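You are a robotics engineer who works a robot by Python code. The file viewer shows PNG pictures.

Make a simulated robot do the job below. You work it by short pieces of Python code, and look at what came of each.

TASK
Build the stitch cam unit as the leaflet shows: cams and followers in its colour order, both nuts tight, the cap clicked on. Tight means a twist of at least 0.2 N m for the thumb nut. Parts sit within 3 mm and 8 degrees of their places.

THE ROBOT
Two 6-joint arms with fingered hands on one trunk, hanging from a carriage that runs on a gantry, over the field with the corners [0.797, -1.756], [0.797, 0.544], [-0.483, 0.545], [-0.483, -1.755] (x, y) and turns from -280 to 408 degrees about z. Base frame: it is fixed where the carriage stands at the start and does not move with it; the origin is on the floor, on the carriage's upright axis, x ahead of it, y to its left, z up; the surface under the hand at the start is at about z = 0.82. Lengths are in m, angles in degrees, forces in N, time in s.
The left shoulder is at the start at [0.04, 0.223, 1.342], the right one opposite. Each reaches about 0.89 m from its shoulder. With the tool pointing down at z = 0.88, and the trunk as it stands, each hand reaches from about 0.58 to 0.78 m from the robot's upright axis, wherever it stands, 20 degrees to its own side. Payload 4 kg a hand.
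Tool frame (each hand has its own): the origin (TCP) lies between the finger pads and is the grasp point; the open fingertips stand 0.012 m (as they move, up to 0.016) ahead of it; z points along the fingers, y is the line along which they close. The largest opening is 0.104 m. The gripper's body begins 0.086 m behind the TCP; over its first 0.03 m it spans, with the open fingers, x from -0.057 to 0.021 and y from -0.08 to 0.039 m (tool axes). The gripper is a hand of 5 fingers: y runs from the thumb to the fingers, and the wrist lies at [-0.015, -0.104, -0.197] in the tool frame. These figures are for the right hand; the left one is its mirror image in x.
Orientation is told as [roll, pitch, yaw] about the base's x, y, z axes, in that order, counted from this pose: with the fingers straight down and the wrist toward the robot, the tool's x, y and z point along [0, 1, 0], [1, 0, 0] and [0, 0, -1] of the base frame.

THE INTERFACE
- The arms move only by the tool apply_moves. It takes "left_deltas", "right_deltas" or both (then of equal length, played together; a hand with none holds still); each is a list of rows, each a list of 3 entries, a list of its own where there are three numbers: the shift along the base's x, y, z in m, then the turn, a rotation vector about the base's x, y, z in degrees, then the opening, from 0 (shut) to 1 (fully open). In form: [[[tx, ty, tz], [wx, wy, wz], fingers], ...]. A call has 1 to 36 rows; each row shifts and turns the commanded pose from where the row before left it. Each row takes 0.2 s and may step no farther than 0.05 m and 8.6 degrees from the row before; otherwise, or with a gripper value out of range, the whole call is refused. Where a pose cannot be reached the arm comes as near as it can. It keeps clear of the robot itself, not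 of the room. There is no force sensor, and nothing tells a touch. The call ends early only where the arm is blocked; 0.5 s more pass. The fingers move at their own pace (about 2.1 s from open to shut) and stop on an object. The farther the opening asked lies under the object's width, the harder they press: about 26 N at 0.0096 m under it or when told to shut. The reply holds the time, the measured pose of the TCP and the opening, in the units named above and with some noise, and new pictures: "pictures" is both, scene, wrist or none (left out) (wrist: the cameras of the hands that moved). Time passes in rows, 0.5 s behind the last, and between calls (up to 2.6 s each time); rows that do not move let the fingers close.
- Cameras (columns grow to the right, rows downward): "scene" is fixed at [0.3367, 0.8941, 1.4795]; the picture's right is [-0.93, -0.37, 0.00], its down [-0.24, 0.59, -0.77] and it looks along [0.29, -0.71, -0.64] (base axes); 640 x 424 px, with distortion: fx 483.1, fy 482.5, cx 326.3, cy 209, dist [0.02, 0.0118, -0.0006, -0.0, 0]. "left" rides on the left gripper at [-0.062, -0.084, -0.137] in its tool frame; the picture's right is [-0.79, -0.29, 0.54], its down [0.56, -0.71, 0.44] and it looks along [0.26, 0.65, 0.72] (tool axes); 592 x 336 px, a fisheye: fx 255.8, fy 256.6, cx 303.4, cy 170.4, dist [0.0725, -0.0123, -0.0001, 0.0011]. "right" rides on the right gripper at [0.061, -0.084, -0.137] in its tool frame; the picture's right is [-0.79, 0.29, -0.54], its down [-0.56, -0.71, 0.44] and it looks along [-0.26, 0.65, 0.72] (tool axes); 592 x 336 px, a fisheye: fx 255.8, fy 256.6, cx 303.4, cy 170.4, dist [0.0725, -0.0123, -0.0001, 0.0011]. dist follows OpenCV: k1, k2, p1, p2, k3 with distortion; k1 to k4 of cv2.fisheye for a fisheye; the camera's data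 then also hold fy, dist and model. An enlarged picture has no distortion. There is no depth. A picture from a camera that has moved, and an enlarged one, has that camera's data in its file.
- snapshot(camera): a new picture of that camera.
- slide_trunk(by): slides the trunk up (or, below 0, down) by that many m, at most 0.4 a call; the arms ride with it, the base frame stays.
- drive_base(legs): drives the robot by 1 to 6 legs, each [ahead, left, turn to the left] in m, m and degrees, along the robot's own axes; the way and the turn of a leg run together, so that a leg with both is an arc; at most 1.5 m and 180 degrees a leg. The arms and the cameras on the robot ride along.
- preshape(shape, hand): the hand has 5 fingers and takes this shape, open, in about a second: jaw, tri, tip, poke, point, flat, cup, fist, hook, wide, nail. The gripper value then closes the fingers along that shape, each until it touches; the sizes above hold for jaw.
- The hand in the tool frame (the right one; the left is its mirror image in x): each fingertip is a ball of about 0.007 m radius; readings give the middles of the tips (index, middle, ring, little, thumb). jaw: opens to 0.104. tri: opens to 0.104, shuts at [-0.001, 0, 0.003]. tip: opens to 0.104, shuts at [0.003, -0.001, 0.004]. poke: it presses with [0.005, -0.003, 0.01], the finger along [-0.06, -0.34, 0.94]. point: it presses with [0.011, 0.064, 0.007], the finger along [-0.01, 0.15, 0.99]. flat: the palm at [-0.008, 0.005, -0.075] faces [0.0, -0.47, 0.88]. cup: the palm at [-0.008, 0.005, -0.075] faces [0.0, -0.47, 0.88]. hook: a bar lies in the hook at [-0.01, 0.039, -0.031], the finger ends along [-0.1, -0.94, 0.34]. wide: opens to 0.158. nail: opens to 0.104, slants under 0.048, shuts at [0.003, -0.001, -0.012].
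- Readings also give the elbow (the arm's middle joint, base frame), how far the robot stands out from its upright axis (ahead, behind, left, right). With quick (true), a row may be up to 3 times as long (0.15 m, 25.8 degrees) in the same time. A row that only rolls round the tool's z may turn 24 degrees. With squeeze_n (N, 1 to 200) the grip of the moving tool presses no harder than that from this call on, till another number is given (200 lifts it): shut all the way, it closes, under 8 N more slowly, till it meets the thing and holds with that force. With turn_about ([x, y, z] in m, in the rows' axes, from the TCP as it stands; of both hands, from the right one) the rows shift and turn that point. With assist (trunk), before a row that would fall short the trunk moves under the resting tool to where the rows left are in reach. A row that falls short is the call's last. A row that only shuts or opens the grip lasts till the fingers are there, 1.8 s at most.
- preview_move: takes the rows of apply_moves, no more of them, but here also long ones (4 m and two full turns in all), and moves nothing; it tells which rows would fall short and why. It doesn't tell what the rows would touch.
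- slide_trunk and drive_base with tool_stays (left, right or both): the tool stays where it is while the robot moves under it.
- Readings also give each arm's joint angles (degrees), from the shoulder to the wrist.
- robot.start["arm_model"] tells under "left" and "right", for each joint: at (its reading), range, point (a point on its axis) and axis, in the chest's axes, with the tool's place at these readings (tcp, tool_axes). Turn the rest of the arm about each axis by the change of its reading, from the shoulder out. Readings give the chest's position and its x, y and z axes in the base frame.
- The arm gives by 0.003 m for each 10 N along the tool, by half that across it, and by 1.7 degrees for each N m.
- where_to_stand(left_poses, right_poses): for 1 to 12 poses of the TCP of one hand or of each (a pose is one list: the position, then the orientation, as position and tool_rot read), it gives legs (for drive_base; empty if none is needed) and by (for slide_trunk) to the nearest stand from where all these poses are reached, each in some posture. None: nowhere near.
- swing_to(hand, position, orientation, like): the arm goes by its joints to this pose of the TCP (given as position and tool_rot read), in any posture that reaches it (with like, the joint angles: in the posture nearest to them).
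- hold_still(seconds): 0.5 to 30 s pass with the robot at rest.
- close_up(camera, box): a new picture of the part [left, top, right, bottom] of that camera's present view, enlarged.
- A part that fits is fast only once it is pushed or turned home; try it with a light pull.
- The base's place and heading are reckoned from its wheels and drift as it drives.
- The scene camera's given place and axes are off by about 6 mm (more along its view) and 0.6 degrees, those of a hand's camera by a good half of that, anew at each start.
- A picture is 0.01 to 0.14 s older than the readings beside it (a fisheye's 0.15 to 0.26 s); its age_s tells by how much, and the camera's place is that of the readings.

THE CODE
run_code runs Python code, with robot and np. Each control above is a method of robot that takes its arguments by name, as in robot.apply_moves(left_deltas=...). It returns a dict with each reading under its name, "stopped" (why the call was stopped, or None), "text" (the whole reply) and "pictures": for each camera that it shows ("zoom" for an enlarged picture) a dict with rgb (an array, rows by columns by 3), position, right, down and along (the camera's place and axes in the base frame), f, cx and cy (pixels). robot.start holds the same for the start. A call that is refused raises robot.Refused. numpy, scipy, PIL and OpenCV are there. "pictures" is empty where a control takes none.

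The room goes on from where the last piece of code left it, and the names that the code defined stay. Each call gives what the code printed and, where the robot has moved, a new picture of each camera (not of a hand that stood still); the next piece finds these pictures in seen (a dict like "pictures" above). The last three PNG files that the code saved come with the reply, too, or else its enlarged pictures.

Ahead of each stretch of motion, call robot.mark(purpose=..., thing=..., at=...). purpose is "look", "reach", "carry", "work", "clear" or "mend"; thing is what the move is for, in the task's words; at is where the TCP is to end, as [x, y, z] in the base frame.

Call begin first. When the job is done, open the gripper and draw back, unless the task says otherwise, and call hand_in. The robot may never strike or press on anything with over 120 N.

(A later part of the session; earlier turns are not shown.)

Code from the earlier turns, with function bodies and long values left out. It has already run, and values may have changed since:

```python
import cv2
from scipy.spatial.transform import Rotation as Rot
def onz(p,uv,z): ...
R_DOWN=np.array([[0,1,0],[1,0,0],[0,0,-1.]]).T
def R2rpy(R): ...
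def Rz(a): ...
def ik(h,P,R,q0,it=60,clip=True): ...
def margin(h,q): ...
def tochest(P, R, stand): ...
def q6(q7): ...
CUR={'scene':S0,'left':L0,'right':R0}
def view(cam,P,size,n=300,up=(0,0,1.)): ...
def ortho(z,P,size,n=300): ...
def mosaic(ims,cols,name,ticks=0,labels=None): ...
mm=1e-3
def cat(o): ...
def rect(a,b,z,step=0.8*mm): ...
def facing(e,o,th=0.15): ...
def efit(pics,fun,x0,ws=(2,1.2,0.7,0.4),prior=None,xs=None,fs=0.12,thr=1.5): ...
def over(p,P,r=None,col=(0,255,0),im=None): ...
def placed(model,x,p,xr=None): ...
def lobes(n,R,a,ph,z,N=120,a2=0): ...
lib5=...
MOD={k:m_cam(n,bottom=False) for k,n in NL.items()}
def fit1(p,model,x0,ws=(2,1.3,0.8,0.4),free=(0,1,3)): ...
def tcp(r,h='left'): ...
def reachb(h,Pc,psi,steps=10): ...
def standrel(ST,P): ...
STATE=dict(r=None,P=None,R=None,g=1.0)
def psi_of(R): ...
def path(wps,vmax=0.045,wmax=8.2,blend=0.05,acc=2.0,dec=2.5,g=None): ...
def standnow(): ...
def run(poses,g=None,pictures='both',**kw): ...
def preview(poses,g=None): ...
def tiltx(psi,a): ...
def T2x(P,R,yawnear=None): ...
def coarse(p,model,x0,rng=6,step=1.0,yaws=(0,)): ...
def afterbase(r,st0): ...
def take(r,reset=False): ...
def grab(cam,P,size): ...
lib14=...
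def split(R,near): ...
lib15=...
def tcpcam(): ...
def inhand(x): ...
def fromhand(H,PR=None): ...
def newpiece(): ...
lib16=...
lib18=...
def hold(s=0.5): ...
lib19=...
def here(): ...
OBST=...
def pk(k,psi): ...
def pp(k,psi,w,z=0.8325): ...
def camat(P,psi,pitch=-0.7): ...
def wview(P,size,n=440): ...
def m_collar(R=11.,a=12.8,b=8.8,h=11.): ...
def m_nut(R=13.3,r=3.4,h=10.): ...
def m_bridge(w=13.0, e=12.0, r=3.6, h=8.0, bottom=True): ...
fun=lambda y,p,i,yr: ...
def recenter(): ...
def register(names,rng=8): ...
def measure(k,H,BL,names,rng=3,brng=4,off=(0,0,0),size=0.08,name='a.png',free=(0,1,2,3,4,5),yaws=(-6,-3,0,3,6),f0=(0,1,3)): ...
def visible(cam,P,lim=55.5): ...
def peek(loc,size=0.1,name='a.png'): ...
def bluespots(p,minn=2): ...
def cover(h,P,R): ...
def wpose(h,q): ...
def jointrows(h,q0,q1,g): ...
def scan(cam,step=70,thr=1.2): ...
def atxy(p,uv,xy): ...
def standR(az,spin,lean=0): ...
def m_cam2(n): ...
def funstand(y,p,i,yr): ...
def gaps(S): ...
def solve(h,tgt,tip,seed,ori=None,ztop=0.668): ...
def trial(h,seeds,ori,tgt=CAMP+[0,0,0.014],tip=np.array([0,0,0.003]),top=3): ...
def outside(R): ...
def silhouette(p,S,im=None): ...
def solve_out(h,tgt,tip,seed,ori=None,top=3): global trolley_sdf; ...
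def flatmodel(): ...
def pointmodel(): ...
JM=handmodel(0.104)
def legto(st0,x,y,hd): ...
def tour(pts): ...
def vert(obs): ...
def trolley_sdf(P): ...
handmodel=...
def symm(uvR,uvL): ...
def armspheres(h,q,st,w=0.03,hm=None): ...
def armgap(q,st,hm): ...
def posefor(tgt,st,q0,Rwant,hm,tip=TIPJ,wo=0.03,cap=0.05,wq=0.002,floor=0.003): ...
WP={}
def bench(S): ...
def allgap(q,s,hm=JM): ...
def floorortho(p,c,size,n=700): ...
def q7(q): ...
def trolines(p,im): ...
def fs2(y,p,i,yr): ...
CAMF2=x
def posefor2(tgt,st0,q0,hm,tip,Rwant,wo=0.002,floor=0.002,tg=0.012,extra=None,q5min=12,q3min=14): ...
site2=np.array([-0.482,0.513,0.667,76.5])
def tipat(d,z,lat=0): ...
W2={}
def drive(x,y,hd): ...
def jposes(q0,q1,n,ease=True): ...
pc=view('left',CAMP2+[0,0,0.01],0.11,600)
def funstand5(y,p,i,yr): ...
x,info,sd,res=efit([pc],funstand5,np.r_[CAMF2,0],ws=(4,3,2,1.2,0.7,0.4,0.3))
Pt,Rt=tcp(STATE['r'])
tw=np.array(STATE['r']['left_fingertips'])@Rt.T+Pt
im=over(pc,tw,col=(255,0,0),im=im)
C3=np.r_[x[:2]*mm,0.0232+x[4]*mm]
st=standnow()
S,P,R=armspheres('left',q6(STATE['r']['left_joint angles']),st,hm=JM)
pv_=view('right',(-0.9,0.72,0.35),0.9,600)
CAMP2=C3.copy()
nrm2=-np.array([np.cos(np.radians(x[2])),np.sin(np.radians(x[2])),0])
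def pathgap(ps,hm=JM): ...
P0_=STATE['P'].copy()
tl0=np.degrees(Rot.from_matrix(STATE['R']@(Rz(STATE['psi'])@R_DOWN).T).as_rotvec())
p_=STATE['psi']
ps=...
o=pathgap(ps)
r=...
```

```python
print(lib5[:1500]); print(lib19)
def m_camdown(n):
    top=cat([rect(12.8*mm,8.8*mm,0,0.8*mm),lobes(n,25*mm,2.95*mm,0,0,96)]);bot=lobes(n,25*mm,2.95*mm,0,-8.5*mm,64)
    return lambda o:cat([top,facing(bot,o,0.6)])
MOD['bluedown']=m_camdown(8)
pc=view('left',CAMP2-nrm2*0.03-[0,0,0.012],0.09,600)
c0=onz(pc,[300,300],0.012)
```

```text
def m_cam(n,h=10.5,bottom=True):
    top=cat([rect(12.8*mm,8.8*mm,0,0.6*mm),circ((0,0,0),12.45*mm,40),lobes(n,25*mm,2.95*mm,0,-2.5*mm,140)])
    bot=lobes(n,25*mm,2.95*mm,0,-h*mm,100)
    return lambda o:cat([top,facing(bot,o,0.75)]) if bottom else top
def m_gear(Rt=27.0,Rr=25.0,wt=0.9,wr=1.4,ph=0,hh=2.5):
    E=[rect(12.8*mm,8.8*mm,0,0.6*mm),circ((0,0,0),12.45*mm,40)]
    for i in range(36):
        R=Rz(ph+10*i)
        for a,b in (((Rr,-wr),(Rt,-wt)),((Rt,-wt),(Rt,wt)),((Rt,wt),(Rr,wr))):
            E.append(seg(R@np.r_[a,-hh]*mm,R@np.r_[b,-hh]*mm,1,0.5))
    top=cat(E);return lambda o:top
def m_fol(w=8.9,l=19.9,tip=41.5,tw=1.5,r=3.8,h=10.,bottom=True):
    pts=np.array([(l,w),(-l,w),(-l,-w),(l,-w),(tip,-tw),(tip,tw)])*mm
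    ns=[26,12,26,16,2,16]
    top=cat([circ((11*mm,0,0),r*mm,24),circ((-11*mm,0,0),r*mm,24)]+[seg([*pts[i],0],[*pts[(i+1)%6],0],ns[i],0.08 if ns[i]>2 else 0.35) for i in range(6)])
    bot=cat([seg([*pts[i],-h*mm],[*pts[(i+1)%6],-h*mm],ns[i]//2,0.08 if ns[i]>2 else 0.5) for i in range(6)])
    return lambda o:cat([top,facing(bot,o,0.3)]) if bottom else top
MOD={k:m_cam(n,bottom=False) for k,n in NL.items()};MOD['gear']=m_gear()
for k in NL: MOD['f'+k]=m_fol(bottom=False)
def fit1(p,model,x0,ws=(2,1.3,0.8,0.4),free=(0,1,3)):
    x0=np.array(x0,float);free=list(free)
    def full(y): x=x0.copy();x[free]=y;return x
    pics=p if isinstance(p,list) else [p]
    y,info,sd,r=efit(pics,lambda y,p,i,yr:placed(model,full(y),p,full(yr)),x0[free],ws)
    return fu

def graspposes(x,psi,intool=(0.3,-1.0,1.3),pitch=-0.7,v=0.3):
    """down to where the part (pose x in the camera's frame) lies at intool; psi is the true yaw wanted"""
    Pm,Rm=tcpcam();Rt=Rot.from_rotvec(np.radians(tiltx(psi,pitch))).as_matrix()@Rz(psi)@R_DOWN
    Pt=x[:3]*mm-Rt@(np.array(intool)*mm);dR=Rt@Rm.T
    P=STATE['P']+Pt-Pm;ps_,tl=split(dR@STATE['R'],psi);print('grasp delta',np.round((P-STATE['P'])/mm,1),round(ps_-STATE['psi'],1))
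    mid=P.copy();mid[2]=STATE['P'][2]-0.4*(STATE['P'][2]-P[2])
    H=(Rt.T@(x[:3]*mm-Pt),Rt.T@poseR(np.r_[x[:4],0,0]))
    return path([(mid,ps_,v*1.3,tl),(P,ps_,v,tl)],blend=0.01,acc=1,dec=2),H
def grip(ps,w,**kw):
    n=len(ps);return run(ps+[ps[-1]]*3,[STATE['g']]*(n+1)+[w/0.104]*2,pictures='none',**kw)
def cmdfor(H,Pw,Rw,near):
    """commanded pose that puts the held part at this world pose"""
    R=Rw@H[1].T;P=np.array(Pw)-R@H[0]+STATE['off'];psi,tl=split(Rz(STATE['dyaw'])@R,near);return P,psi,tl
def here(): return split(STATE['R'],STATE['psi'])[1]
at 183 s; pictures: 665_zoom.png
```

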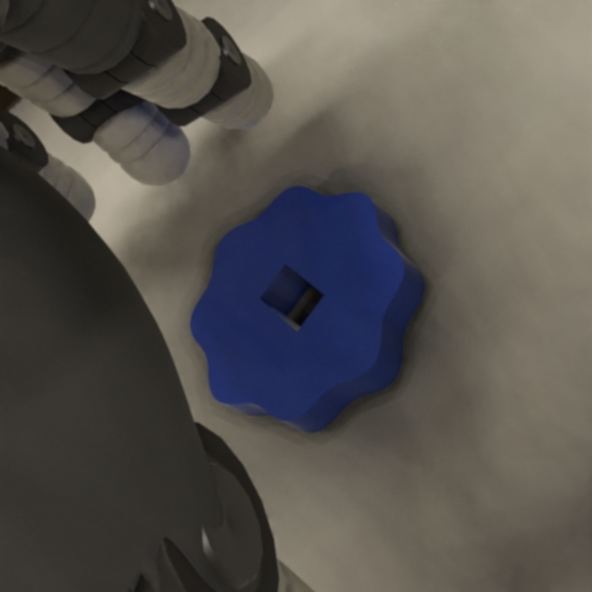

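```python
def bluecentre(p,z):
    im=p['rgb'].astype(int);m_=(im[...,2]>im[...,0]+35)&(im[...,2]>im[...,1]+25)
    n_,lab_,stt,cen=cv2.connectedComponentsWithStats(m_.astype(np.uint8));i=1+np.argmax(stt[1:,4]);return np.array(onz(p,cen[i],z)).ravel()
c0=bluecentre(pc,0.008);print(c0)
best=None
for yw in np.arange(0,180,45):
    x0=np.r_[c0[:2]/mm,12.3,yw,0,0]
    x=coarse(pc,MOD['bluedown'],x0,5,0.5,np.arange(-21,22,3))
    o=fit1(pc,MOD['bluedown'],x,ws=(1.5,1.0,0.7,0.4,0.3),free=(0,1,2,3))
    print(np.round(o[0],2),o[1])
    if best is None or o[1][0][0]>best[1][0][0]: best=o
xb=best[0]
mosaic([over(pc,placed(MOD['bluedown'],xb,pc)[0])],1,'c.png')
print(np.round(inhand(xb)[0]/mm,1), (xb[:3]*mm-CAMP2)@nrm2)
```

```text
[-0.989   0.9902  0.008 ]
[-989.42  991.91   10.85   17.62    0.      0.  ] [(0.73, 0.026)]
[-989.41  991.9    10.85   62.61    0.      0.  ] [(0.73, 0.022)]
[-989.46  991.92   10.82  107.57    0.      0.  ] [(0.98, 0.04)]
[-989.42  991.9    10.85  152.61    0.      0.  ] [(0.7, 0.022)]
[ 5.  32.  31.8] -0.03174501220996126
at 183 s; pictures: c.png
```

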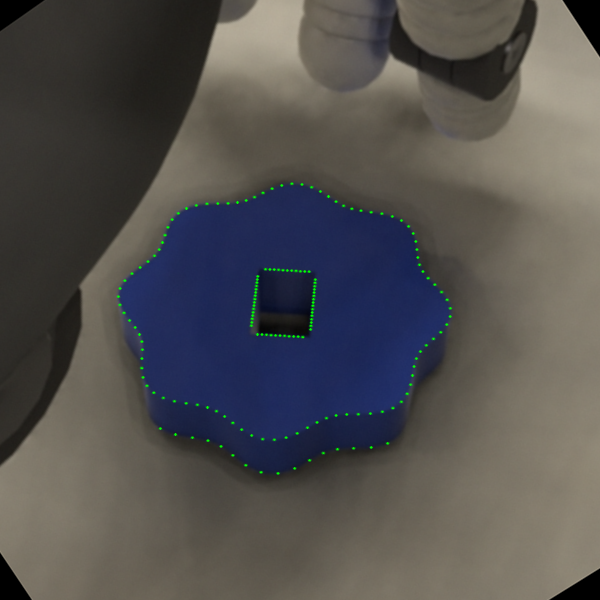

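```python
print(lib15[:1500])
Pm,Rm=tcpcam();print(Pm,tcp(STATE['r'])[0],STATE['P'])
def rakeposes(psi,yin,pitch=0.3,roll=0.):
    Rt=Rot.from_rotvec(np.radians(tiltx(psi,pitch))).as_matrix()@Rz(psi)@R_DOWN
    Pt=xb[:3]*mm-Rt@(np.array([0.3,yin,1.6])*mm);P=STATE['P']+Pt-Pm;ps_,tl=split(Rt@Rm.T@STATE['R'],psi)
    mid=P.copy();mid[2]=STATE['P'][2]-0.008
    return path([(mid,ps_,1,tl),(P,ps_,0.8,tl)],vmax=0.009,blend=0.006,acc=1,dec=2)
for psi in (82,85,88):
    for pitch in (0.,):
        ps=rakeposes(psi,23.5,pitch);o=pathgap(ps)
        s=standnow();q=ik('left',*tochest(*ps[-1][:2],s),q6(STATE['r']['left_joint angles']))[0];S,P,R=armspheres('left',q,s,hm=JM);print(psi,{k:round(float(v),3) for k,v in gaps(S).items() if v<0.06})
        print(np.round(np.array(STATE['r']['left_fingertips'])@ps[-1][1].T+ps[-1][0],4))
```

```text
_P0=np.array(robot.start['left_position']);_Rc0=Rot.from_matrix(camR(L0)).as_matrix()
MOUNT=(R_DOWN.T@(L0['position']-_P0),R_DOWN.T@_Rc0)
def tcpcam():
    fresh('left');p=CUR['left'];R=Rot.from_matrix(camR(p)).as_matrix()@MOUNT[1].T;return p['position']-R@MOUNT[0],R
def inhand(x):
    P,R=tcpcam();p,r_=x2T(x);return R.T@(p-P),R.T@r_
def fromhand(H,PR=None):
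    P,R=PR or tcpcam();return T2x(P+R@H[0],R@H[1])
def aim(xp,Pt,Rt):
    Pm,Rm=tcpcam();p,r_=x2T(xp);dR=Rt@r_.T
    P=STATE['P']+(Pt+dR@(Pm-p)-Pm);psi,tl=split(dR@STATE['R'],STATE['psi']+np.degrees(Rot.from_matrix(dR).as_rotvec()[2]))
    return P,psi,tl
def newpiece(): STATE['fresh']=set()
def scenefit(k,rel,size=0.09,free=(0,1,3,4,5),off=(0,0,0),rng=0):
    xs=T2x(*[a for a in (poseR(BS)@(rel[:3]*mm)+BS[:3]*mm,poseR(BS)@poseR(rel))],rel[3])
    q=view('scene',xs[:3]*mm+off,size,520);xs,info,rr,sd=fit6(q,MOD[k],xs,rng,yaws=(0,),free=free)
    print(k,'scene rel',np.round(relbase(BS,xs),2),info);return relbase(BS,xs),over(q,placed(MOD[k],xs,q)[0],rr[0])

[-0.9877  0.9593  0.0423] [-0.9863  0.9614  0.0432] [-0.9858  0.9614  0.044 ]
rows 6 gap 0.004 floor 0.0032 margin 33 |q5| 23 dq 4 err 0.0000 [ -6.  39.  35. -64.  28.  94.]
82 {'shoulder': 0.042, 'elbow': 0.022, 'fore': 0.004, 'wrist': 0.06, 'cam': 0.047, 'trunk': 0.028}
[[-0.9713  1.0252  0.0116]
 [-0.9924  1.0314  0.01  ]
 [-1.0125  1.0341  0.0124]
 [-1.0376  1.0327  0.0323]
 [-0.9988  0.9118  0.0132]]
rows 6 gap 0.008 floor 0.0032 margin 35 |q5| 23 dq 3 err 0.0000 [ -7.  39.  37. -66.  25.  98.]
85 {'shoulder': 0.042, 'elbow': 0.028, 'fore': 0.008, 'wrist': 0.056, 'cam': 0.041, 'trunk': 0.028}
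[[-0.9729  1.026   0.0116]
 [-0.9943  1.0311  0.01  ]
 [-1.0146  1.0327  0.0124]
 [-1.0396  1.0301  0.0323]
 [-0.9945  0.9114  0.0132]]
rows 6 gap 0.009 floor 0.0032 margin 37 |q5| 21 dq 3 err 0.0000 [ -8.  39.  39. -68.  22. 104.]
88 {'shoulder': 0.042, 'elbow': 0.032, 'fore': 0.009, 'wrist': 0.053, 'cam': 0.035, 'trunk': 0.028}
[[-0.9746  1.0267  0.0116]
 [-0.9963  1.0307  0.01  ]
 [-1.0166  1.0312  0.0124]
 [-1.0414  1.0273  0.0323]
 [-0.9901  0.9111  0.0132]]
at 183 s; pictures: none, as the robot has not moved
```

```python
st=standnow();Pcmd_off=STATE['P']-Pm;print(Pcmd_off)
ax=np.array([np.cos(np.radians(85)),np.sin(np.radians(85)),0]);Cc=xb[:3]*mm
TIP2=np.mean(np.array(STATE['r']['left_fingertips'])[:2],0);print(TIP2)
tg_=np.r_[(Cc+ax*0.0335)[:2],0.0092]+Pcmd_off
qn=q6(STATE['r']['left_joint angles'])
for wo in (0.2,0.08,0.03,0.01):
    q,g,R,e,nm_=posefor(tg_,st,qn,Rz(85)@R_DOWN,JM,tip=TIP2,wo=wo,floor=0.0015,wq=0.0005)
    P,R=wpose('left',q);S=armspheres('left',q,st,hm=JM)[0]
    print(wo,np.round(q),'%.3f'%g,np.round(R2rpy(R),1),{k:round(float(v),3) for k,v in gaps(S).items() if v<0.04},np.round((np.array(STATE['r']['left_fingertips'])@R.T+P-Pcmd_off)[:,2]/mm,1))
```

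```text
[0.0019 0.0021 0.0017]
[-0.0006  0.0582  0.0034]
0.2 [ -9.  40.  41. -76.  21. 111.] 0.012 [ 2.5  1.5 87.4] {'elbow': 0.034, 'fore': 0.012, 'cam': 0.03, 'trunk': 0.028} [ 9.6  8.8 12.  33.1 14.7]
0.08 [ -9.  40.  43. -83.  20. 119.] 0.013 [ 3.6  2.  88.7] {'elbow': 0.036, 'fore': 0.013, 'cam': 0.025, 'trunk': 0.028} [ 9.4  9.  12.6 34.1 15.8]
0.03 [-10.  41.  44. -88.  19. 125.] 0.013 [ 4.1  2.2 90. ] {'elbow': 0.037, 'fore': 0.013, 'cam': 0.021, 'trunk': 0.028} [ 9.3  9.1 12.8 34.6 16.3]
0.01 [-10.  41.  45. -90.  19. 129.] 0.013 [ 3.4  2.3 91.7] {'elbow': 0.037, 'fore': 0.013, 'cam': 0.019, 'trunk': 0.028} [ 9.4  9.  12.5 34.  16.4]
at 183 s; pictures: none, as the robot has not moved
```

```python
q,g,R,e,nm_=posefor(tg_,st,qn,Rz(85)@R_DOWN,JM,tip=TIP2,wo=0.1,floor=0.0015,wq=0.0005)
P1,R1=wpose('left',q);p1,tl1=split(R1,85)
Pup=P1+[0,0,0.018]
R2=Rot.from_rotvec(np.radians(tiltx(85,-0.3))).as_matrix()@Rz(85)@R_DOWN;p2,tl2=split(R2,85)
P2=np.r_[(Cc+ax*(0.0335-0.0582-0.022))[:2],0.0108+0.0022]+Pcmd_off
psA=path([(Pup,p1,1,tl1),(P1,p1,0.7,tl1)],vmax=0.009,wmax=2.5,blend=0.005,acc=1,dec=2)
sv_=dict(STATE);STATE['P'],STATE['R'],STATE['psi']=psA[-1]
psB=path([(P2,p2,1,tl2)],vmax=0.004,wmax=1.0,acc=1,dec=1.5);STATE.update(sv_)
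ps=psA+psB;o=pathgap(ps);print(len(psA),np.round(o[:,0]/mm))
tw=np.array([np.array(STATE['r']['left_fingertips'])@R.T+P-Pcmd_off for P,R,_ in ps])
print(np.round(np.c_[np.linalg.norm(tw[:,:3,:2]-Cc[:2],axis=2),tw[:,:,2]]/mm,1))
gs=[1.0]*len(psA)+list(np.linspace(1,0.058/0.104,len(psB)+1)[1:])
```

```text
rows 14 gap 0.013 floor 0.0029 margin 40 |q5| 20 dq 6 err 0.0000 [-13.  40.  42. -61.  23.  97.]
7 [33. 29. 24. 20. 16. 13. 13. 13. 15. 18. 20. 22. 24. 25.]
[[30.3 29.5 38.8 37.6 36.5 39.2 59.6 39.6]
 [32.  32.6 41.9 32.8 32.  35.1 56.  36.9]
 [33.9 35.5 44.9 26.8 26.2 29.6 51.  32.6]
 [34.4 36.2 45.5 20.7 20.2 23.7 45.1 26.9]
 [34.4 36.2 45.5 15.  14.6 18.1 39.5 21.3]
 [34.4 36.2 45.5 10.8 10.4 13.9 35.3 17.1]
 [34.4 36.2 45.5  9.4  9.  12.5 33.9 15.6]
 [32.6 34.4 44.2  9.5  9.  12.3 33.7 15.3]
 [29.  30.9 41.8  9.7  9.  12.1 33.2 14.7]
 [25.5 27.5 39.4  9.9  9.  11.9 32.7 14. ]
 [22.1 24.1 37.3 10.1  9.  11.8 32.3 13.4]
 [18.9 20.8 35.4 10.4  9.  11.6 31.8 12.7]
 [16.  17.7 33.7 10.6  9.1 11.5 31.4 12. ]
 [15.2 16.7 33.2 10.7  9.1 11.4 31.3 11.8]]
at 183 s; pictures: none, as the robot has not moved
```

```python
robot.mark(purpose='mend',thing='blue cam',at=ps[-1][0].tolist())
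r=run(ps,gs);r=hold()
Pm,Rm=tcpcam();pc=view('left',Pm+Rm@[0,0.004,0.003],0.11,600)
c0=bluecentre(pc,0.008);print(c0)
mosaic([pc],1,'c.png')
```

```text
t 186.0 stopped None pos [-0.9919, 0.9479, 0.0138] rot [0.1, -0.2, 85.3] w 0.0594 q [-12.1, 39.5, 0.0, 41.6, -61.8, 22.9, 97.6] base [-0.4807, 0.5075, 76.2] chest z 0.6671
  tips [[-0.0091, 0.0358, 0.0042], [0.0097, 0.0377, 0.0045], [0.0292, 0.0369, 0.0002], [0.0508, 0.0359, -0.0124], [0.0004, -0.0365, 0.0034]]
  err mm [-0.3  0.3 -0.9] deg [-0.09  0.11  0.3 ]
t 186.5 stopped None pos [-0.9917, 0.9478, 0.0137] rot [0.1, -0.2, 85.3] w 0.0575 q [-12.1, 39.5, 0.0, 41.6, -61.8, 22.9, 97.7] base [-0.4807, 0.5075, 76.2] chest z 0.6671
  tips [[-0.0091, 0.0358, 0.0042], [0.0107, 0.036, 0.0037], [0.0292, 0.0369, 0.0002], [0.0508, 0.0359, -0.0124], [0.0004, -0.0365, 0.0034]]
  err mm [-0.1  0.2 -1. ]
[-0.9914  0.9505  0.008 ]
at 187 s; pictures: scene, left, c.png
```

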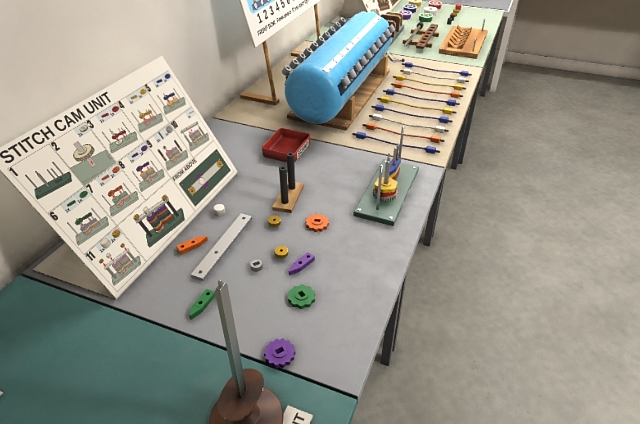

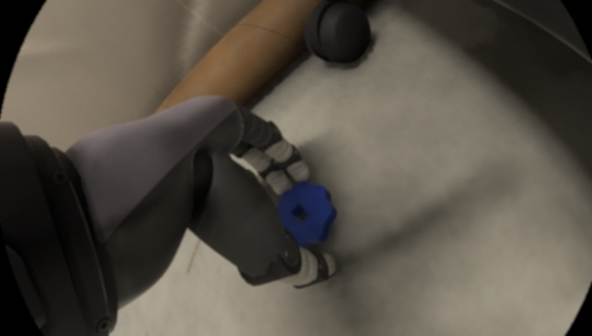

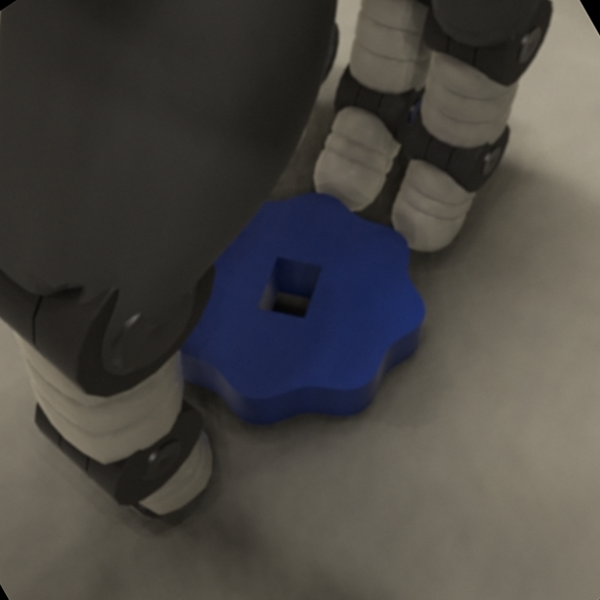

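```python
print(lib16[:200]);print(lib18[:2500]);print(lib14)
def fitdown(x0,rng=4,free=(0,1,2,3,4,5),yaws=np.arange(-12,13,3)):
    p=view('left',x0[:3]*mm,0.08,600)
    x=coarse(p,MOD['bluedown'],np.array(x0,float),rng,0.5,yaws) if rng else np.array(x0,float)
    x=fit1(p,MOD['bluedown'],x,ws=(1.5,1.0,0.7),free=(0,1,2,3))[0]
    o=fit1(p,MOD['bluedown'],x,ws=(0.7,0.4,0.3),free=free)
    H=inhand(o[0]);print(np.round(o[0],2),o[1],'in tool',np.round(H[0]/mm,1),np.round(T2x(H[0],R_DOWN@H[1])[3:],1))
    return o[0],H,over(p,placed(MOD['bluedown'],o[0],p)[0])
xb2,H,im=fitdown(np.r_[c0[:2]/mm+[0,1.5],10.8,107.6,0,0]);mosaic([im],1,'c.png')
```

```text
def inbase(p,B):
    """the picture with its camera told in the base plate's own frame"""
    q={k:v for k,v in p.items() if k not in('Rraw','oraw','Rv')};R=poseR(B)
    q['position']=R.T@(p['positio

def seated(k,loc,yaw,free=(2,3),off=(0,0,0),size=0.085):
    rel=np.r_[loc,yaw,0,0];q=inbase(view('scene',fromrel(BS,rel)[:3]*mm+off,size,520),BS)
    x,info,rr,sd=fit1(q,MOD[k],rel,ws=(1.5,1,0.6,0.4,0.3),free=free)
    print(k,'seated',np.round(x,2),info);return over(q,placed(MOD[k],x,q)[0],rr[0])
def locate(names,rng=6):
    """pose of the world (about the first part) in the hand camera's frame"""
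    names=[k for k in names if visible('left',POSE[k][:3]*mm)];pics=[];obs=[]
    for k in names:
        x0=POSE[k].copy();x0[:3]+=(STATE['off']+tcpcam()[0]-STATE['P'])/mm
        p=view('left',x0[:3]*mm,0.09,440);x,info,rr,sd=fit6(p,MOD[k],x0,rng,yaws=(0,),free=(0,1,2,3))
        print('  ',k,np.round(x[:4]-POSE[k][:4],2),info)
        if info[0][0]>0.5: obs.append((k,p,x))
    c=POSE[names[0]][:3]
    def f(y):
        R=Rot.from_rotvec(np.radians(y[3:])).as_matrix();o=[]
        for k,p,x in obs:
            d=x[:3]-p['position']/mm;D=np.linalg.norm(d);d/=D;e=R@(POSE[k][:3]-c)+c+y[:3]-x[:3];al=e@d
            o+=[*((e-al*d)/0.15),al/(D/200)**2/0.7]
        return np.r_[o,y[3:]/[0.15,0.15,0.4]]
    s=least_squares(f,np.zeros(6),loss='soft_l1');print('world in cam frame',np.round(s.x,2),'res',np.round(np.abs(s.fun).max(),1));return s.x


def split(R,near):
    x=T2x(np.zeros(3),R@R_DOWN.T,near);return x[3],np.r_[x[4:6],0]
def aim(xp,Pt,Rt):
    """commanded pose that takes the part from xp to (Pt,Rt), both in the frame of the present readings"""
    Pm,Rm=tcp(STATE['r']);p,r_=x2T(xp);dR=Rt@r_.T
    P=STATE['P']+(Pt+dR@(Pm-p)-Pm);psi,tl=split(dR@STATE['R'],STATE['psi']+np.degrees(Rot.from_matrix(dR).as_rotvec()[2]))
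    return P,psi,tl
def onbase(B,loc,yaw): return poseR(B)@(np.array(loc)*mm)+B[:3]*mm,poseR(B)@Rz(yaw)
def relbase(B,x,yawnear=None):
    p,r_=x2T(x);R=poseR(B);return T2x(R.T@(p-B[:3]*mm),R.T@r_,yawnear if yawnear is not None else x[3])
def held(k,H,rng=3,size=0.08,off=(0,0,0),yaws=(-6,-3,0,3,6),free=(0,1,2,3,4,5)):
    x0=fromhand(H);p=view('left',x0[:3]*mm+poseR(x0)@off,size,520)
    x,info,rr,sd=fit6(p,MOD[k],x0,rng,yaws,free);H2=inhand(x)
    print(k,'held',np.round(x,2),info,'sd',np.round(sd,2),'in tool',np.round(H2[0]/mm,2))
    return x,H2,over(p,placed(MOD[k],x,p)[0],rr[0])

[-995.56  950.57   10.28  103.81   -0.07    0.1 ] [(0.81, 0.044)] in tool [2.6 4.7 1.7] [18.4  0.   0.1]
at 187 s; pictures: c.png
```

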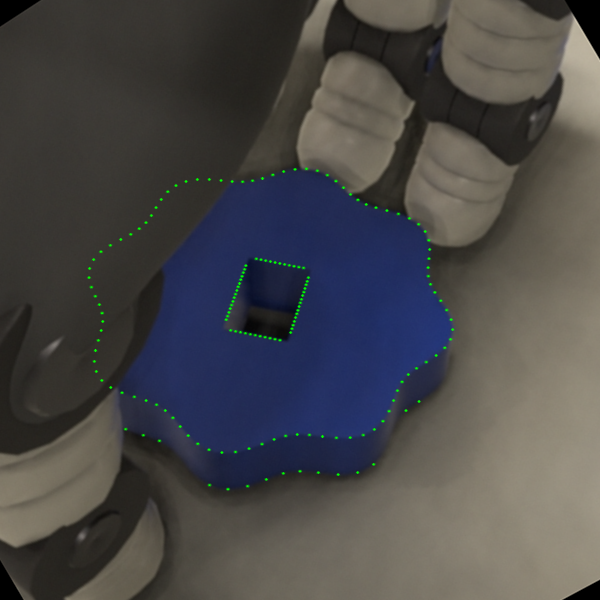

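```python
P=STATE['P']+STATE['R']@np.array([2.0,2.0,0])*mm+[0,0,-0.0011]
ps=[(P,STATE['R'],STATE['psi'])]
r=run(ps*4,[STATE['g'],STATE['g'],0.036/0.104,0.036/0.104],squeeze_n=16);r=hold()
xb3,H,im=fitdown(fromhand((np.array([0.5,-0.5,0.6])*mm,H[1])));mosaic([im],1,'c.png')
```

```text
t 188.4 stopped None pos [-0.9945, 0.9489, 0.0118] rot [0.1, -0.2, 85.3] w 0.0416 q [-11.3, 39.4, 0.0, 40.5, -61.5, 23.3, 96.8] base [-0.4807, 0.5075, 76.2] chest z 0.6671
  tips [[-0.008, 0.0277, 0.0043], [0.0102, 0.0286, 0.0038], [0.028, 0.0221, 0.0], [0.0487, 0.0229, -0.0115], [0.0004, -0.0276, 0.0028]]
  err mm [-1.  -0.8 -1.8] deg [-0.09  0.11  0.3 ]
t 188.9 stopped None pos [-0.9944, 0.9489, 0.0118] rot [0.1, -0.2, 85.3] w 0.0417 q [-11.3, 39.4, 0.0, 40.5, -61.5, 23.3, 96.8] base [-0.4807, 0.5075, 76.2] chest z 0.6671
  tips [[-0.008, 0.0277, 0.0043], [0.0102, 0.0286, 0.0038], [0.028, 0.0221, 0.0], [0.0487, 0.0229, -0.0115], [0.0004, -0.0276, 0.0028]]
  err mm [-0.9 -0.8 -1.8]
[-996.12  950.02   10.67  104.17   -0.85   -0.11] [(0.7, 0.035)] in tool [1.2 1.2 0.1] [18.9 -0.2  0.9]
at 189 s; pictures: scene, left, c.png
```

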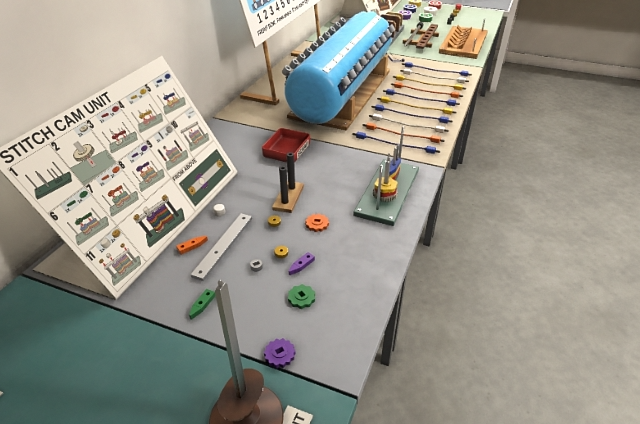

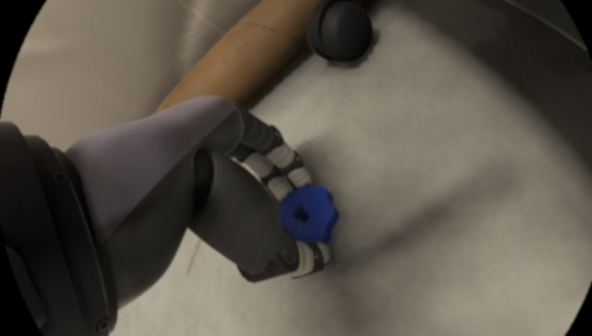

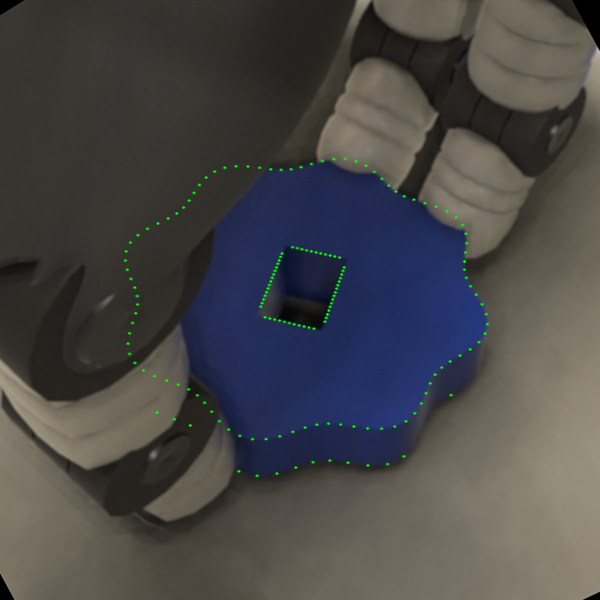

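```python
st=standnow();HB=H
q0=ik('left',*tochest(STATE['P'],STATE['R'],st),q6(STATE['r']['left_joint angles']))[0]
P1=STATE['P']+[0,0,0.02]-ax*0.008
psA=path([(P1,STATE['psi'],1,here())],vmax=0.008,acc=2,dec=0)
q1=ik('left',*tochest(P1,STATE['R'],st),q0)[0]
t=np.r_[0.06,0.15,0.27,0.41,0.55,0.69,0.82,0.92,0.98,1.0];psB=[]
for a_ in t: P,R=wpose('left',q1+(WP['A2']-q1)*a_);psB.append((P,R,psi_of(R)))
ps=psA+psB;o=pathgap(ps,handmodel(0.045));print(np.round(o[:,0]/mm))
robot.mark(purpose='mend',thing='blue cam',at=ps[-1][0].tolist())
r=run(ps);r=hold()
xb4,H,im=fitdown(fromhand(HB),rng=0)
z_=grab('scene',(0.65,0.25,0.82),0.8);io=ortho(z_,(0.65,0.25,0.8202),0.8,800)
for v in np.arange(0.3,1.05,0.1): j=int(400-(v-0.65)*1000);io[j,::4]=(255,0,255);cv2.putText(io,'x%.1f'%v,(2,j-2),0,0.4,(255,255,0),1)
for v in np.arange(-0.1,0.65,0.1): j=int(400-(v-0.25)*1000);io[::4,j]=(255,0,255);cv2.putText(io,'y%.1f'%v,(j+2,12),0,0.4,(255,255,0),1)
mosaic([im,io],2,'c.png')
```

```text
rows 14 gap 0.025 floor 0.0044 margin 29 |q5| 21 dq 3 err 0.0000 [-37.  59.  58. -42.  34.  90.]
[25. 30. 35. 41. 42. 42. 42. 42. 42. 42. 42. 42. 42. 42.]
t 192.2 stopped None pos [-1.0463, 0.8789, 0.1069] rot [-2.7, 5.1, 67.4] w 0.0404 q [-36.7, 58.6, 0.0, 57.4, -42.1, 34.3, 89.6] base [-0.4807, 0.5075, 76.2] chest z 0.6671
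  tips [[-0.008, 0.0277, 0.0043], [0.0102, 0.0286, 0.0038], [0.028, 0.0221, 0.0], [0.0487, 0.0229, -0.0115], [0.0012, -0.0289, 0.0036]]
  err mm [-2.5 -0.7 -1.9] deg [0.03 0.   0.02]
t 192.7 stopped None pos [-1.0464, 0.879, 0.1069] rot [-2.7, 5.1, 67.5] w 0.0404 q [-36.6, 58.6, 0.0, 57.4, -42.2, 34.4, 89.7] base [-0.4807, 0.5075, 76.2] chest z 0.6671
  tips [[-0.008, 0.0277, 0.0043], [0.0102, 0.0286, 0.0038], [0.028, 0.0221, 0.0], [0.0487, 0.0229, -0.0115], [-0.0003, -0.0286, 0.0027]]
  err mm [-2.6 -0.6 -1.9]
[-1046.02   879.07   103.92    86.66    -6.36    -1.06] [(0.75, 0.039)] in tool [1.6 1.3 1.3] [19.  -0.8  0.4]
at 193 s; pictures: scene, left, c.png
```

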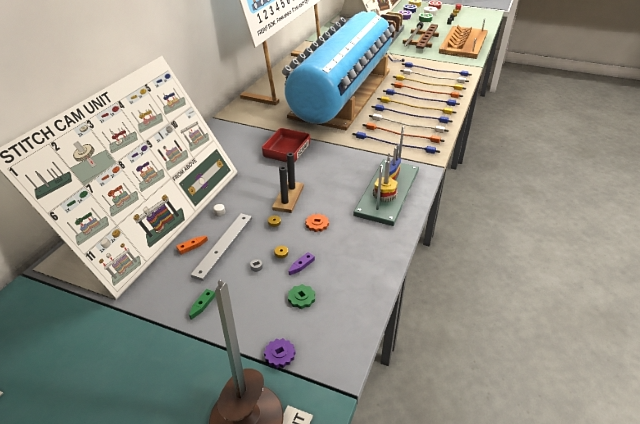

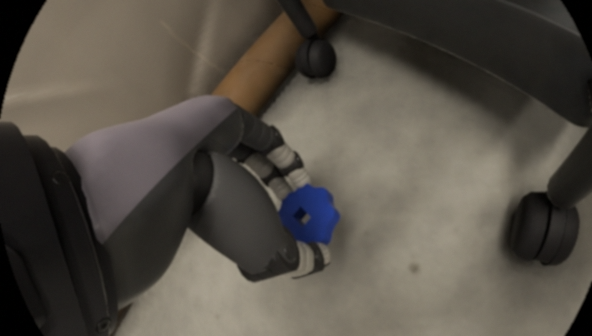

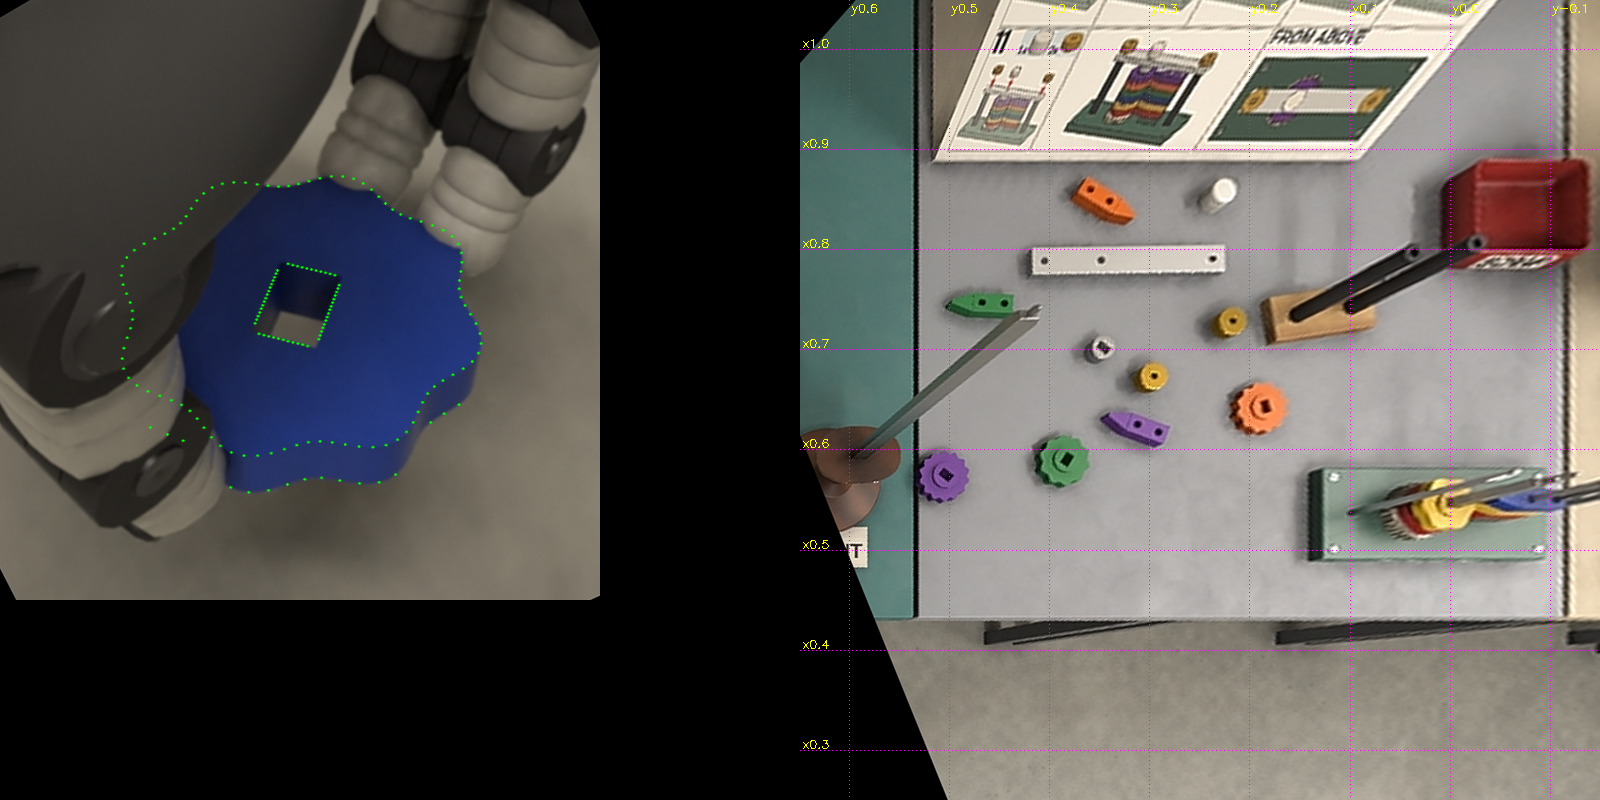

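```python
for i in range(2):
    xb4,H,im=fitdown(fromhand(H),rng=0)
r=hold(3)
for i in range(2):
    newpiece();xb4,H,im2=fitdown(fromhand(H),rng=0)
mosaic([im,im2],2,'c.png')
```

```text
[-1046.01   879.     103.96    86.66    -6.4     -1.09] [(0.76, 0.037)] in tool [1.6 1.2 1.3] [19.  -0.8  0.4]
[-1046.01   879.     103.96    86.65    -6.4     -1.06] [(0.75, 0.035)] in tool [1.6 1.2 1.3] [19.  -0.8  0.4]
t 195.7 stopped None pos [-1.0464, 0.879, 0.1069] rot [-2.7, 5.1, 67.5] w 0.0404 q [-36.6, 58.6, 0.0, 57.4, -42.2, 34.3, 89.7] base [-0.4807, 0.5075, 76.2] chest z 0.6671
  tips [[-0.008, 0.0277, 0.0043], [0.0102, 0.0286, 0.0038], [0.028, 0.0221, 0.0], [0.0487, 0.0229, -0.0115], [-0.0006, -0.0293, 0.0042]]
  err mm [-2.6 -0.6 -1.9]
[-1045.83   878.91   104.      86.9     -6.39    -1.14] [(0.75, 0.034)] in tool [1.5 1.2 1.3] [19.2 -0.8  0.4]
[-1045.83   878.91   103.99    86.9     -6.39    -1.14] [(0.73, 0.039)] in tool [1.5 1.2 1.3] [19.2 -0.8  0.4]
at 196 s; pictures: scene, c.png
```

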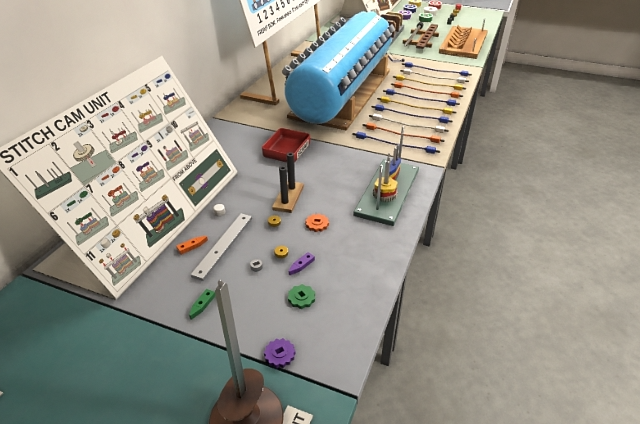

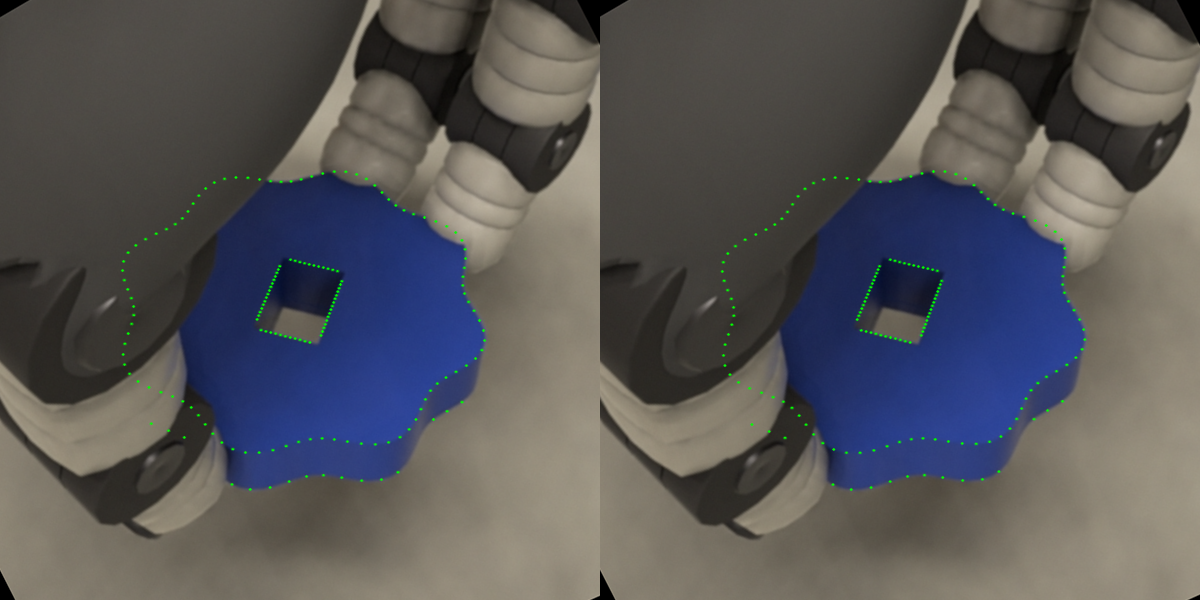

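```python
def Rflip(psi,a): return Rz(psi)@R_DOWN@Rot.from_euler('y',a,degrees=True).as_matrix()
print(np.round(Rflip(0,55),2))
FL=np.array([0.515,0.26,0.8202])
def sweep(psi,s,q0=None,al=55,be=55,sg=1):
    q=reachb('left',standrel(np.array([s]),FL+[0,0,0.03]),np.array([psi-s[3]]))[0][0] if q0 is None else q0
    out={};qv=q.copy()
    for nm_,rng_ in (('grasp',np.linspace(0,al,8)),('rel',np.linspace(0,-be,8))):
        q=qv.copy();m_=99;q5=99;w=0
        for a_ in rng_:
            q,e=ik('left',*tochest(FL+[0,0,0.02],Rflip(psi,sg*a_),s),q,clip=False,it=15);m_=min(m_,margin('left',q),q[2]-15);q5=min(q5,abs(q[4]));w=max(w,e)
        out[nm_]=(m_ if w<1e-3 else -99,q5,q)
    return out
sg=1 if (Rflip(0,55)@[-1,0,0])[2]<0 else -1;print('sign',sg)
for s in [(-0.01,0.34,1.46,-60),(0.03,0.14,1.46,-70),(-0.05,0.2,1.46,-50),(0.05,0.2,1.46,-60)]:
    for psi in (22,0,-22,-45,-67,-90):
        o=sweep(psi,np.array(s,float),sg=sg);print(s,psi,*['%s m%.0f q5 %.0f %s'%(k,*v[:2],np.round(v[2])) for k,v in o.items()])
```

```text
[[ 0.    1.    0.  ]
 [ 0.57  0.    0.82]
 [ 0.82  0.   -0.57]]
sign 1
(-0.01, 0.34, 1.46, -60) 22 grasp m-99 q5 71 [ 35.   2.   5. -43. -89.  82.] rel m-37 q5 27 [ -26.   17.   68. -103.  -28.  209.]
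(-0.01, 0.34, 1.46, -60) 0 grasp m22 q5 57 [ 14.  -1.  39. -59. -87.  63.] rel m-82 q5 10 [ -27.   31.   68. -149.  -18.  254.]
(-0.01, 0.34, 1.46, -60) -22 grasp m21 q5 45 [  0.  -2.  55. -71. -72.  53.] rel m8 q5 9 [-23.  37.  69. 156. -24. -58.]
(-0.01, 0.34, 1.46, -60) -45 grasp m24 q5 36 [-12.   1.  67. -79. -53.  48.] rel m32 q5 24 [-11.  38.  56. 132. -50. -49.]
(-0.01, 0.34, 1.46, -60) -67 grasp m30 q5 27 [-21.   7.  73. -89. -33.  51.] rel m-99 q5 34 [  6.  36.  38. 114. -76. -53.]
(-0.01, 0.34, 1.46, -60) -90 grasp m38 q5 9 [ -27.   21.   75. -119.  -16.   82.] rel m-99 q5 41 [ 34.  31.   3.  84. -99. -75.]
(0.03, 0.14, 1.46, -70) 22 grasp m12 q5 59 [ -19.   16.   72.  -23. -103.   76.] rel m-75 q5 35 [ -52.   24.   61. -115.  -47.  247.]
(0.03, 0.14, 1.46, -70) 0 grasp m8 q5 42 [-27.  11.  77. -41. -89.  68.] rel m-94 q5 26 [ -50.   32.   53. -143.  -51.  266.]
(0.03, 0.14, 1.46, -70) -22 grasp m4 q5 26 [-36.   9.  80. -58. -73.  66.] rel m-107 q5 20 [ -43.   38.   41. -169.  -62.  279.]
(0.03, 0.14, 1.46, -70) -45 grasp m-99 q5 0 [-45.  12.  79. -76. -56.  73.] rel m-99 q5 0 [-33.  30.  25. -15.  79.  93.]
(0.03, 0.14, 1.46, -70) -67 grasp m-99 q5 3 [-52.  19.  76. -99. -45.  90.] rel m-99 q5 6 [ -7.  34. -15. -46. 106.  80.]
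(0.03, 0.14, 1.46, -70) -90 grasp m-0 q5 11 [-58.  20.  93.  69.  35. -97.] rel m-99 q5 24 [-21.  38.  19. -52. 103.  88.]
(-0.05, 0.2, 1.46, -50) 22 grasp m14 q5 63 [ 20.   6.  29. -48. -88.  68.] rel m-68 q5 17 [ -28.   30.   63. -127.  -22.  240.]
(-0.05, 0.2, 1.46, -50) 0 grasp m27 q5 48 [  5.   4.  50. -60. -78.  56.] rel m-99 q5 4 [-25.  25.  63.   3.  24.  92.]
(-0.05, 0.2, 1.46, -50) -22 grasp m28 q5 35 [ -7.   5.  62. -69. -61.  49.] rel m16 q5 14 [-14.  41.  51. 148. -45. -54.]
(-0.05, 0.2, 1.46, -50) -45 grasp m33 q5 28 [-18.  10.  70. -78. -41.  50.] rel m-99 q5 27 [  9.  39.  23. 123. -76. -59.]
(-0.05, 0.2, 1.46, -50) -67 grasp m39 q5 14 [-26.  20.  72. -98. -23.  69.] rel m-99 q5 32 [ 11.  38.  32. 110. -94. -56.]
(-0.05, 0.2, 1.46, -50) -90 grasp m-99 q5 1 [-30.  19.  86.  25.   6. -69.] rel m-99 q5 45 [  14.   35.   41.   94. -110.  -59.]
(0.05, 0.2, 1.46, -60) 22 grasp m13 q5 65 [  -3.    5.   61.  -41. -102.   69.] rel m-59 q5 30 [ -44.   22.   71. -116.  -37.  231.]
(0.05, 0.2, 1.46, -60) 0 grasp m24 q5 49 [-13.   1.  69. -57. -88.  60.] rel m-86 q5 17 [ -44.   33.   67. -147.  -35.  258.]
(0.05, 0.2, 1.46, -60) -22 grasp m20 q5 32 [-23.   0.  76. -70. -70.  56.] rel m-109 q5 8 [ -39.   40.   63. -178.  -41.  281.]
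(0.05, 0.2, 1.46, -60) -45 grasp m18 q5 17 [-34.   4.  79. -83. -51.  59.] rel m9 q5 5 [-29.  43.  55. 154. -57. -67.]
(0.05, 0.2, 1.46, -60) -67 grasp m17 q5 13 [ -41.   13.   80. -101.  -36.   73.] rel m17 q5 14 [-14.  42.  42. 129. -77. -66.]
(0.05, 0.2, 1.46, -60) -90 grasp m-99 q5 1 [-48.   8.  97.  24.  12. -73.] rel m-99 q5 19 [  19.   37.    4.   93. -100.  -85.]
at 196 s; pictures: none, as the robot has not moved
```

```python
STAND=np.array([-0.01,0.34,1.46,-60.]);stage=np.array([-0.43,0.08,0.667,76.2])
Pup=np.r_[FL[:2],0.95]
qT=reachb('left',standrel(np.array([STAND]),Pup),np.array([-45-STAND[3]]))[0][0];print(np.round(qT))
qL=q6(STATE['r']['left_joint angles']);qR=q6(STATE['r']['right_joint angles']);st=standnow();hm=handmodel(0.045)
for t in np.linspace(0,1,11):
    s=st+(stage-st)*t;g=allgap(qL,s,hm);S,P,R=armspheres('right',qR,s,w=0.104);A=np.vstack(list(S.values()))
    print('back %.1f gap %.3f %s bench %.2f | right gap %.2f xmax %.2f'%(t,g[0],g[1],g[2],min(gaps(S).values()),(A[:,0]+A[:,3]).max()))
for t in np.linspace(0,1,11):
    q=qL+(qT-qL)*t;g=allgap(q,stage,hm);print('swing %.1f gap %.2f bench %.2f floor %.3f'%(t,g[0],g[2],g[3]),np.round(g[4],3),'tilt %.0f'%np.degrees(np.arccos(-g[5][2,2])))
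mid=np.array([-0.28,0.12,1.46,-60.]);hi=stage.copy();hi[2]=1.46
for a_,b_ in ((hi,mid),(mid,STAND)):
  for t in np.linspace(0,1,7):
    s=a_+(b_-a_)*t;S,P,R=armspheres('left',qT,s,hm=hm);S2=armspheres('right',qR,s,w=0.104)[0];A=np.vstack(list(S.values())+list(S2.values()))
    d={b:(np.linalg.norm(A[:,None,:3]-Bq[None,:,:3],axis=2)-A[:,3:4]-Bq[None,:,3]).min() for b,Bq in OBST.items()};k=min(d,key=d.get)
    print(np.round(s,2),np.round(P,2),'trolley %.2f'%min(gaps(S).values()),k,'%.2f'%d[k])
```

```text
[-31.  32. 116.   5. -50.  38.]
back 0.0 gap 0.028 trunk bench 0.69 | right gap 0.03 xmax 0.15
back 0.1 gap 0.063 cam bench 0.65 | right gap 0.07 xmax 0.16
back 0.2 gap 0.070 cam bench 0.61 | right gap 0.11 xmax 0.16
back 0.3 gap 0.069 fingers bench 0.57 | right gap 0.15 xmax 0.17
back 0.4 gap 0.054 fingers bench 0.53 | right gap 0.19 xmax 0.17
back 0.5 gap 0.060 fingers bench 0.50 | right gap 0.24 xmax 0.18
back 0.6 gap 0.085 fingers bench 0.46 | right gap 0.28 xmax 0.18
back 0.7 gap 0.119 fingers bench 0.42 | right gap 0.32 xmax 0.19
back 0.8 gap 0.156 fingers bench 0.39 | right gap 0.36 xmax 0.19
back 0.9 gap 0.194 fingers bench 0.36 | right gap 0.41 xmax 0.20
back 1.0 gap 0.230 fingers bench 0.33 | right gap 0.45 xmax 0.20
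swing 0.0 gap 0.23 bench 0.33 floor 0.094 [-0.994  0.454  0.108] tilt 6
swing 0.1 gap 0.20 bench 0.32 floor 0.096 [-0.968  0.484  0.107] tilt 1
swing 0.2 gap 0.17 bench 0.32 floor 0.097 [-0.943  0.508  0.111] tilt 7
swing 0.3 gap 0.16 bench 0.32 floor 0.100 [-0.921  0.527  0.117] tilt 11
swing 0.4 gap 0.15 bench 0.33 floor 0.106 [-0.901  0.539  0.123] tilt 14
swing 0.5 gap 0.14 bench 0.33 floor 0.111 [-0.881  0.545  0.129] tilt 15
swing 0.6 gap 0.15 bench 0.33 floor 0.116 [-0.86   0.546  0.134] tilt 14
swing 0.7 gap 0.14 bench 0.33 floor 0.122 [-0.838  0.541  0.138] tilt 12
swing 0.8 gap 0.15 bench 0.33 floor 0.128 [-0.813  0.532  0.143] tilt 9
swing 0.9 gap 0.15 bench 0.34 floor 0.136 [-0.784  0.518  0.149] tilt 5
swing 1.0 gap 0.17 bench 0.34 floor 0.146 [-0.754  0.501  0.157] tilt 0
[-0.43  0.08  1.46 76.2 ] [-0.75  0.5   0.95] trolley 0.27 stud1 0.50
[-0.4   0.09  1.46 53.5 ] [-0.54  0.6   0.95] trolley 0.14 shaft 0.45
[-0.38  0.09  1.46 30.8 ] [-0.31  0.62  0.95] trolley 0.18 stud2 0.49
[-0.36  0.1   1.46  8.1 ] [-0.08  0.56  0.95] trolley 0.33 pole 0.57
[ -0.33   0.11   1.46 -14.6 ] [0.1  0.42 0.95] trolley 0.36 pole 0.42
[ -0.31   0.11   1.46 -37.3 ] [0.21 0.24 0.95] trolley 0.45 stud1 0.29
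[ -0.28   0.12   1.46 -60.  ] [0.24 0.04 0.95] trolley 0.59 shaft 0.21
[ -0.28   0.12   1.46 -60.  ] [0.24 0.04 0.95] trolley 0.59 shaft 0.21
[ -0.24   0.16   1.46 -60.  ] [0.29 0.08 0.95] trolley 0.60 shaft 0.17
[ -0.19   0.19   1.46 -60.  ] [0.34 0.11 0.95] trolley 0.63 stud1 0.13
[ -0.15   0.23   1.46 -60.  ] [0.38 0.15 0.95] trolley 0.65 stud1 0.09
[ -0.1    0.27   1.46 -60.  ] [0.42 0.19 0.95] trolley 0.69 stud1 0.08
[ -0.06   0.3    1.46 -60.  ] [0.47 0.22 0.95] trolley 0.72 stud1 0.07
[ -0.01   0.34   1.46 -60.  ] [0.52 0.26 0.95] trolley 0.74 stud1 0.10
at 196 s; pictures: none, as the robot has not moved
```

```python
robot.mark(purpose='mend',thing='blue cam',at=[0.515,0.26,0.835])
r=drive(-0.43,0.04,76.2)
st=standnow()
Pup=np.r_[FL[:2],0.965];qT=reachb('left',standrel(np.array([STAND]),Pup),np.array([-45-STAND[3]]))[0][0]
P,R=wpose('left',qT)
if not r['stopped']:
    r=robot.swing_to(hand='left',position=P.tolist(),orientation=R2rpy(R).tolist(),like=q7(qT))
    take(r);STATE['P'],STATE['R'],STATE['psi']=P,R,psi_of(R);r=hold()
    xb4,H,im=fitdown(fromhand(H),rng=0);mosaic([im],1,'c.png')
```

```text
ride vs reading mm [3.4 1.3 0.4]
t 198.6 stopped None pos [-0.9966, 0.4088, 0.107] rot [-2.7, 5.0, 67.8] w 0.0403 q [-36.7, 58.6, 0.0, 57.5, -42.0, 34.3, 89.6] base [-0.4298, 0.0357, 76.3] chest z 0.6657
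  tips [[-0.008, 0.0277, 0.0043], [0.0102, 0.0286, 0.0038], [0.028, 0.0221, 0.0], [0.0487, 0.0229, -0.0115], [-0.0009, -0.029, 0.0034]]
Traceback (most recent call last):
  File "code143", line 8, in <module>
    r=robot.swing_to(hand='left',position=P.tolist(),orientation=R2rpy(R).tolist(),like=q7(qT))
Refused: it found no way there; nothing moved
at 199 s; pictures: scene, right, left
```

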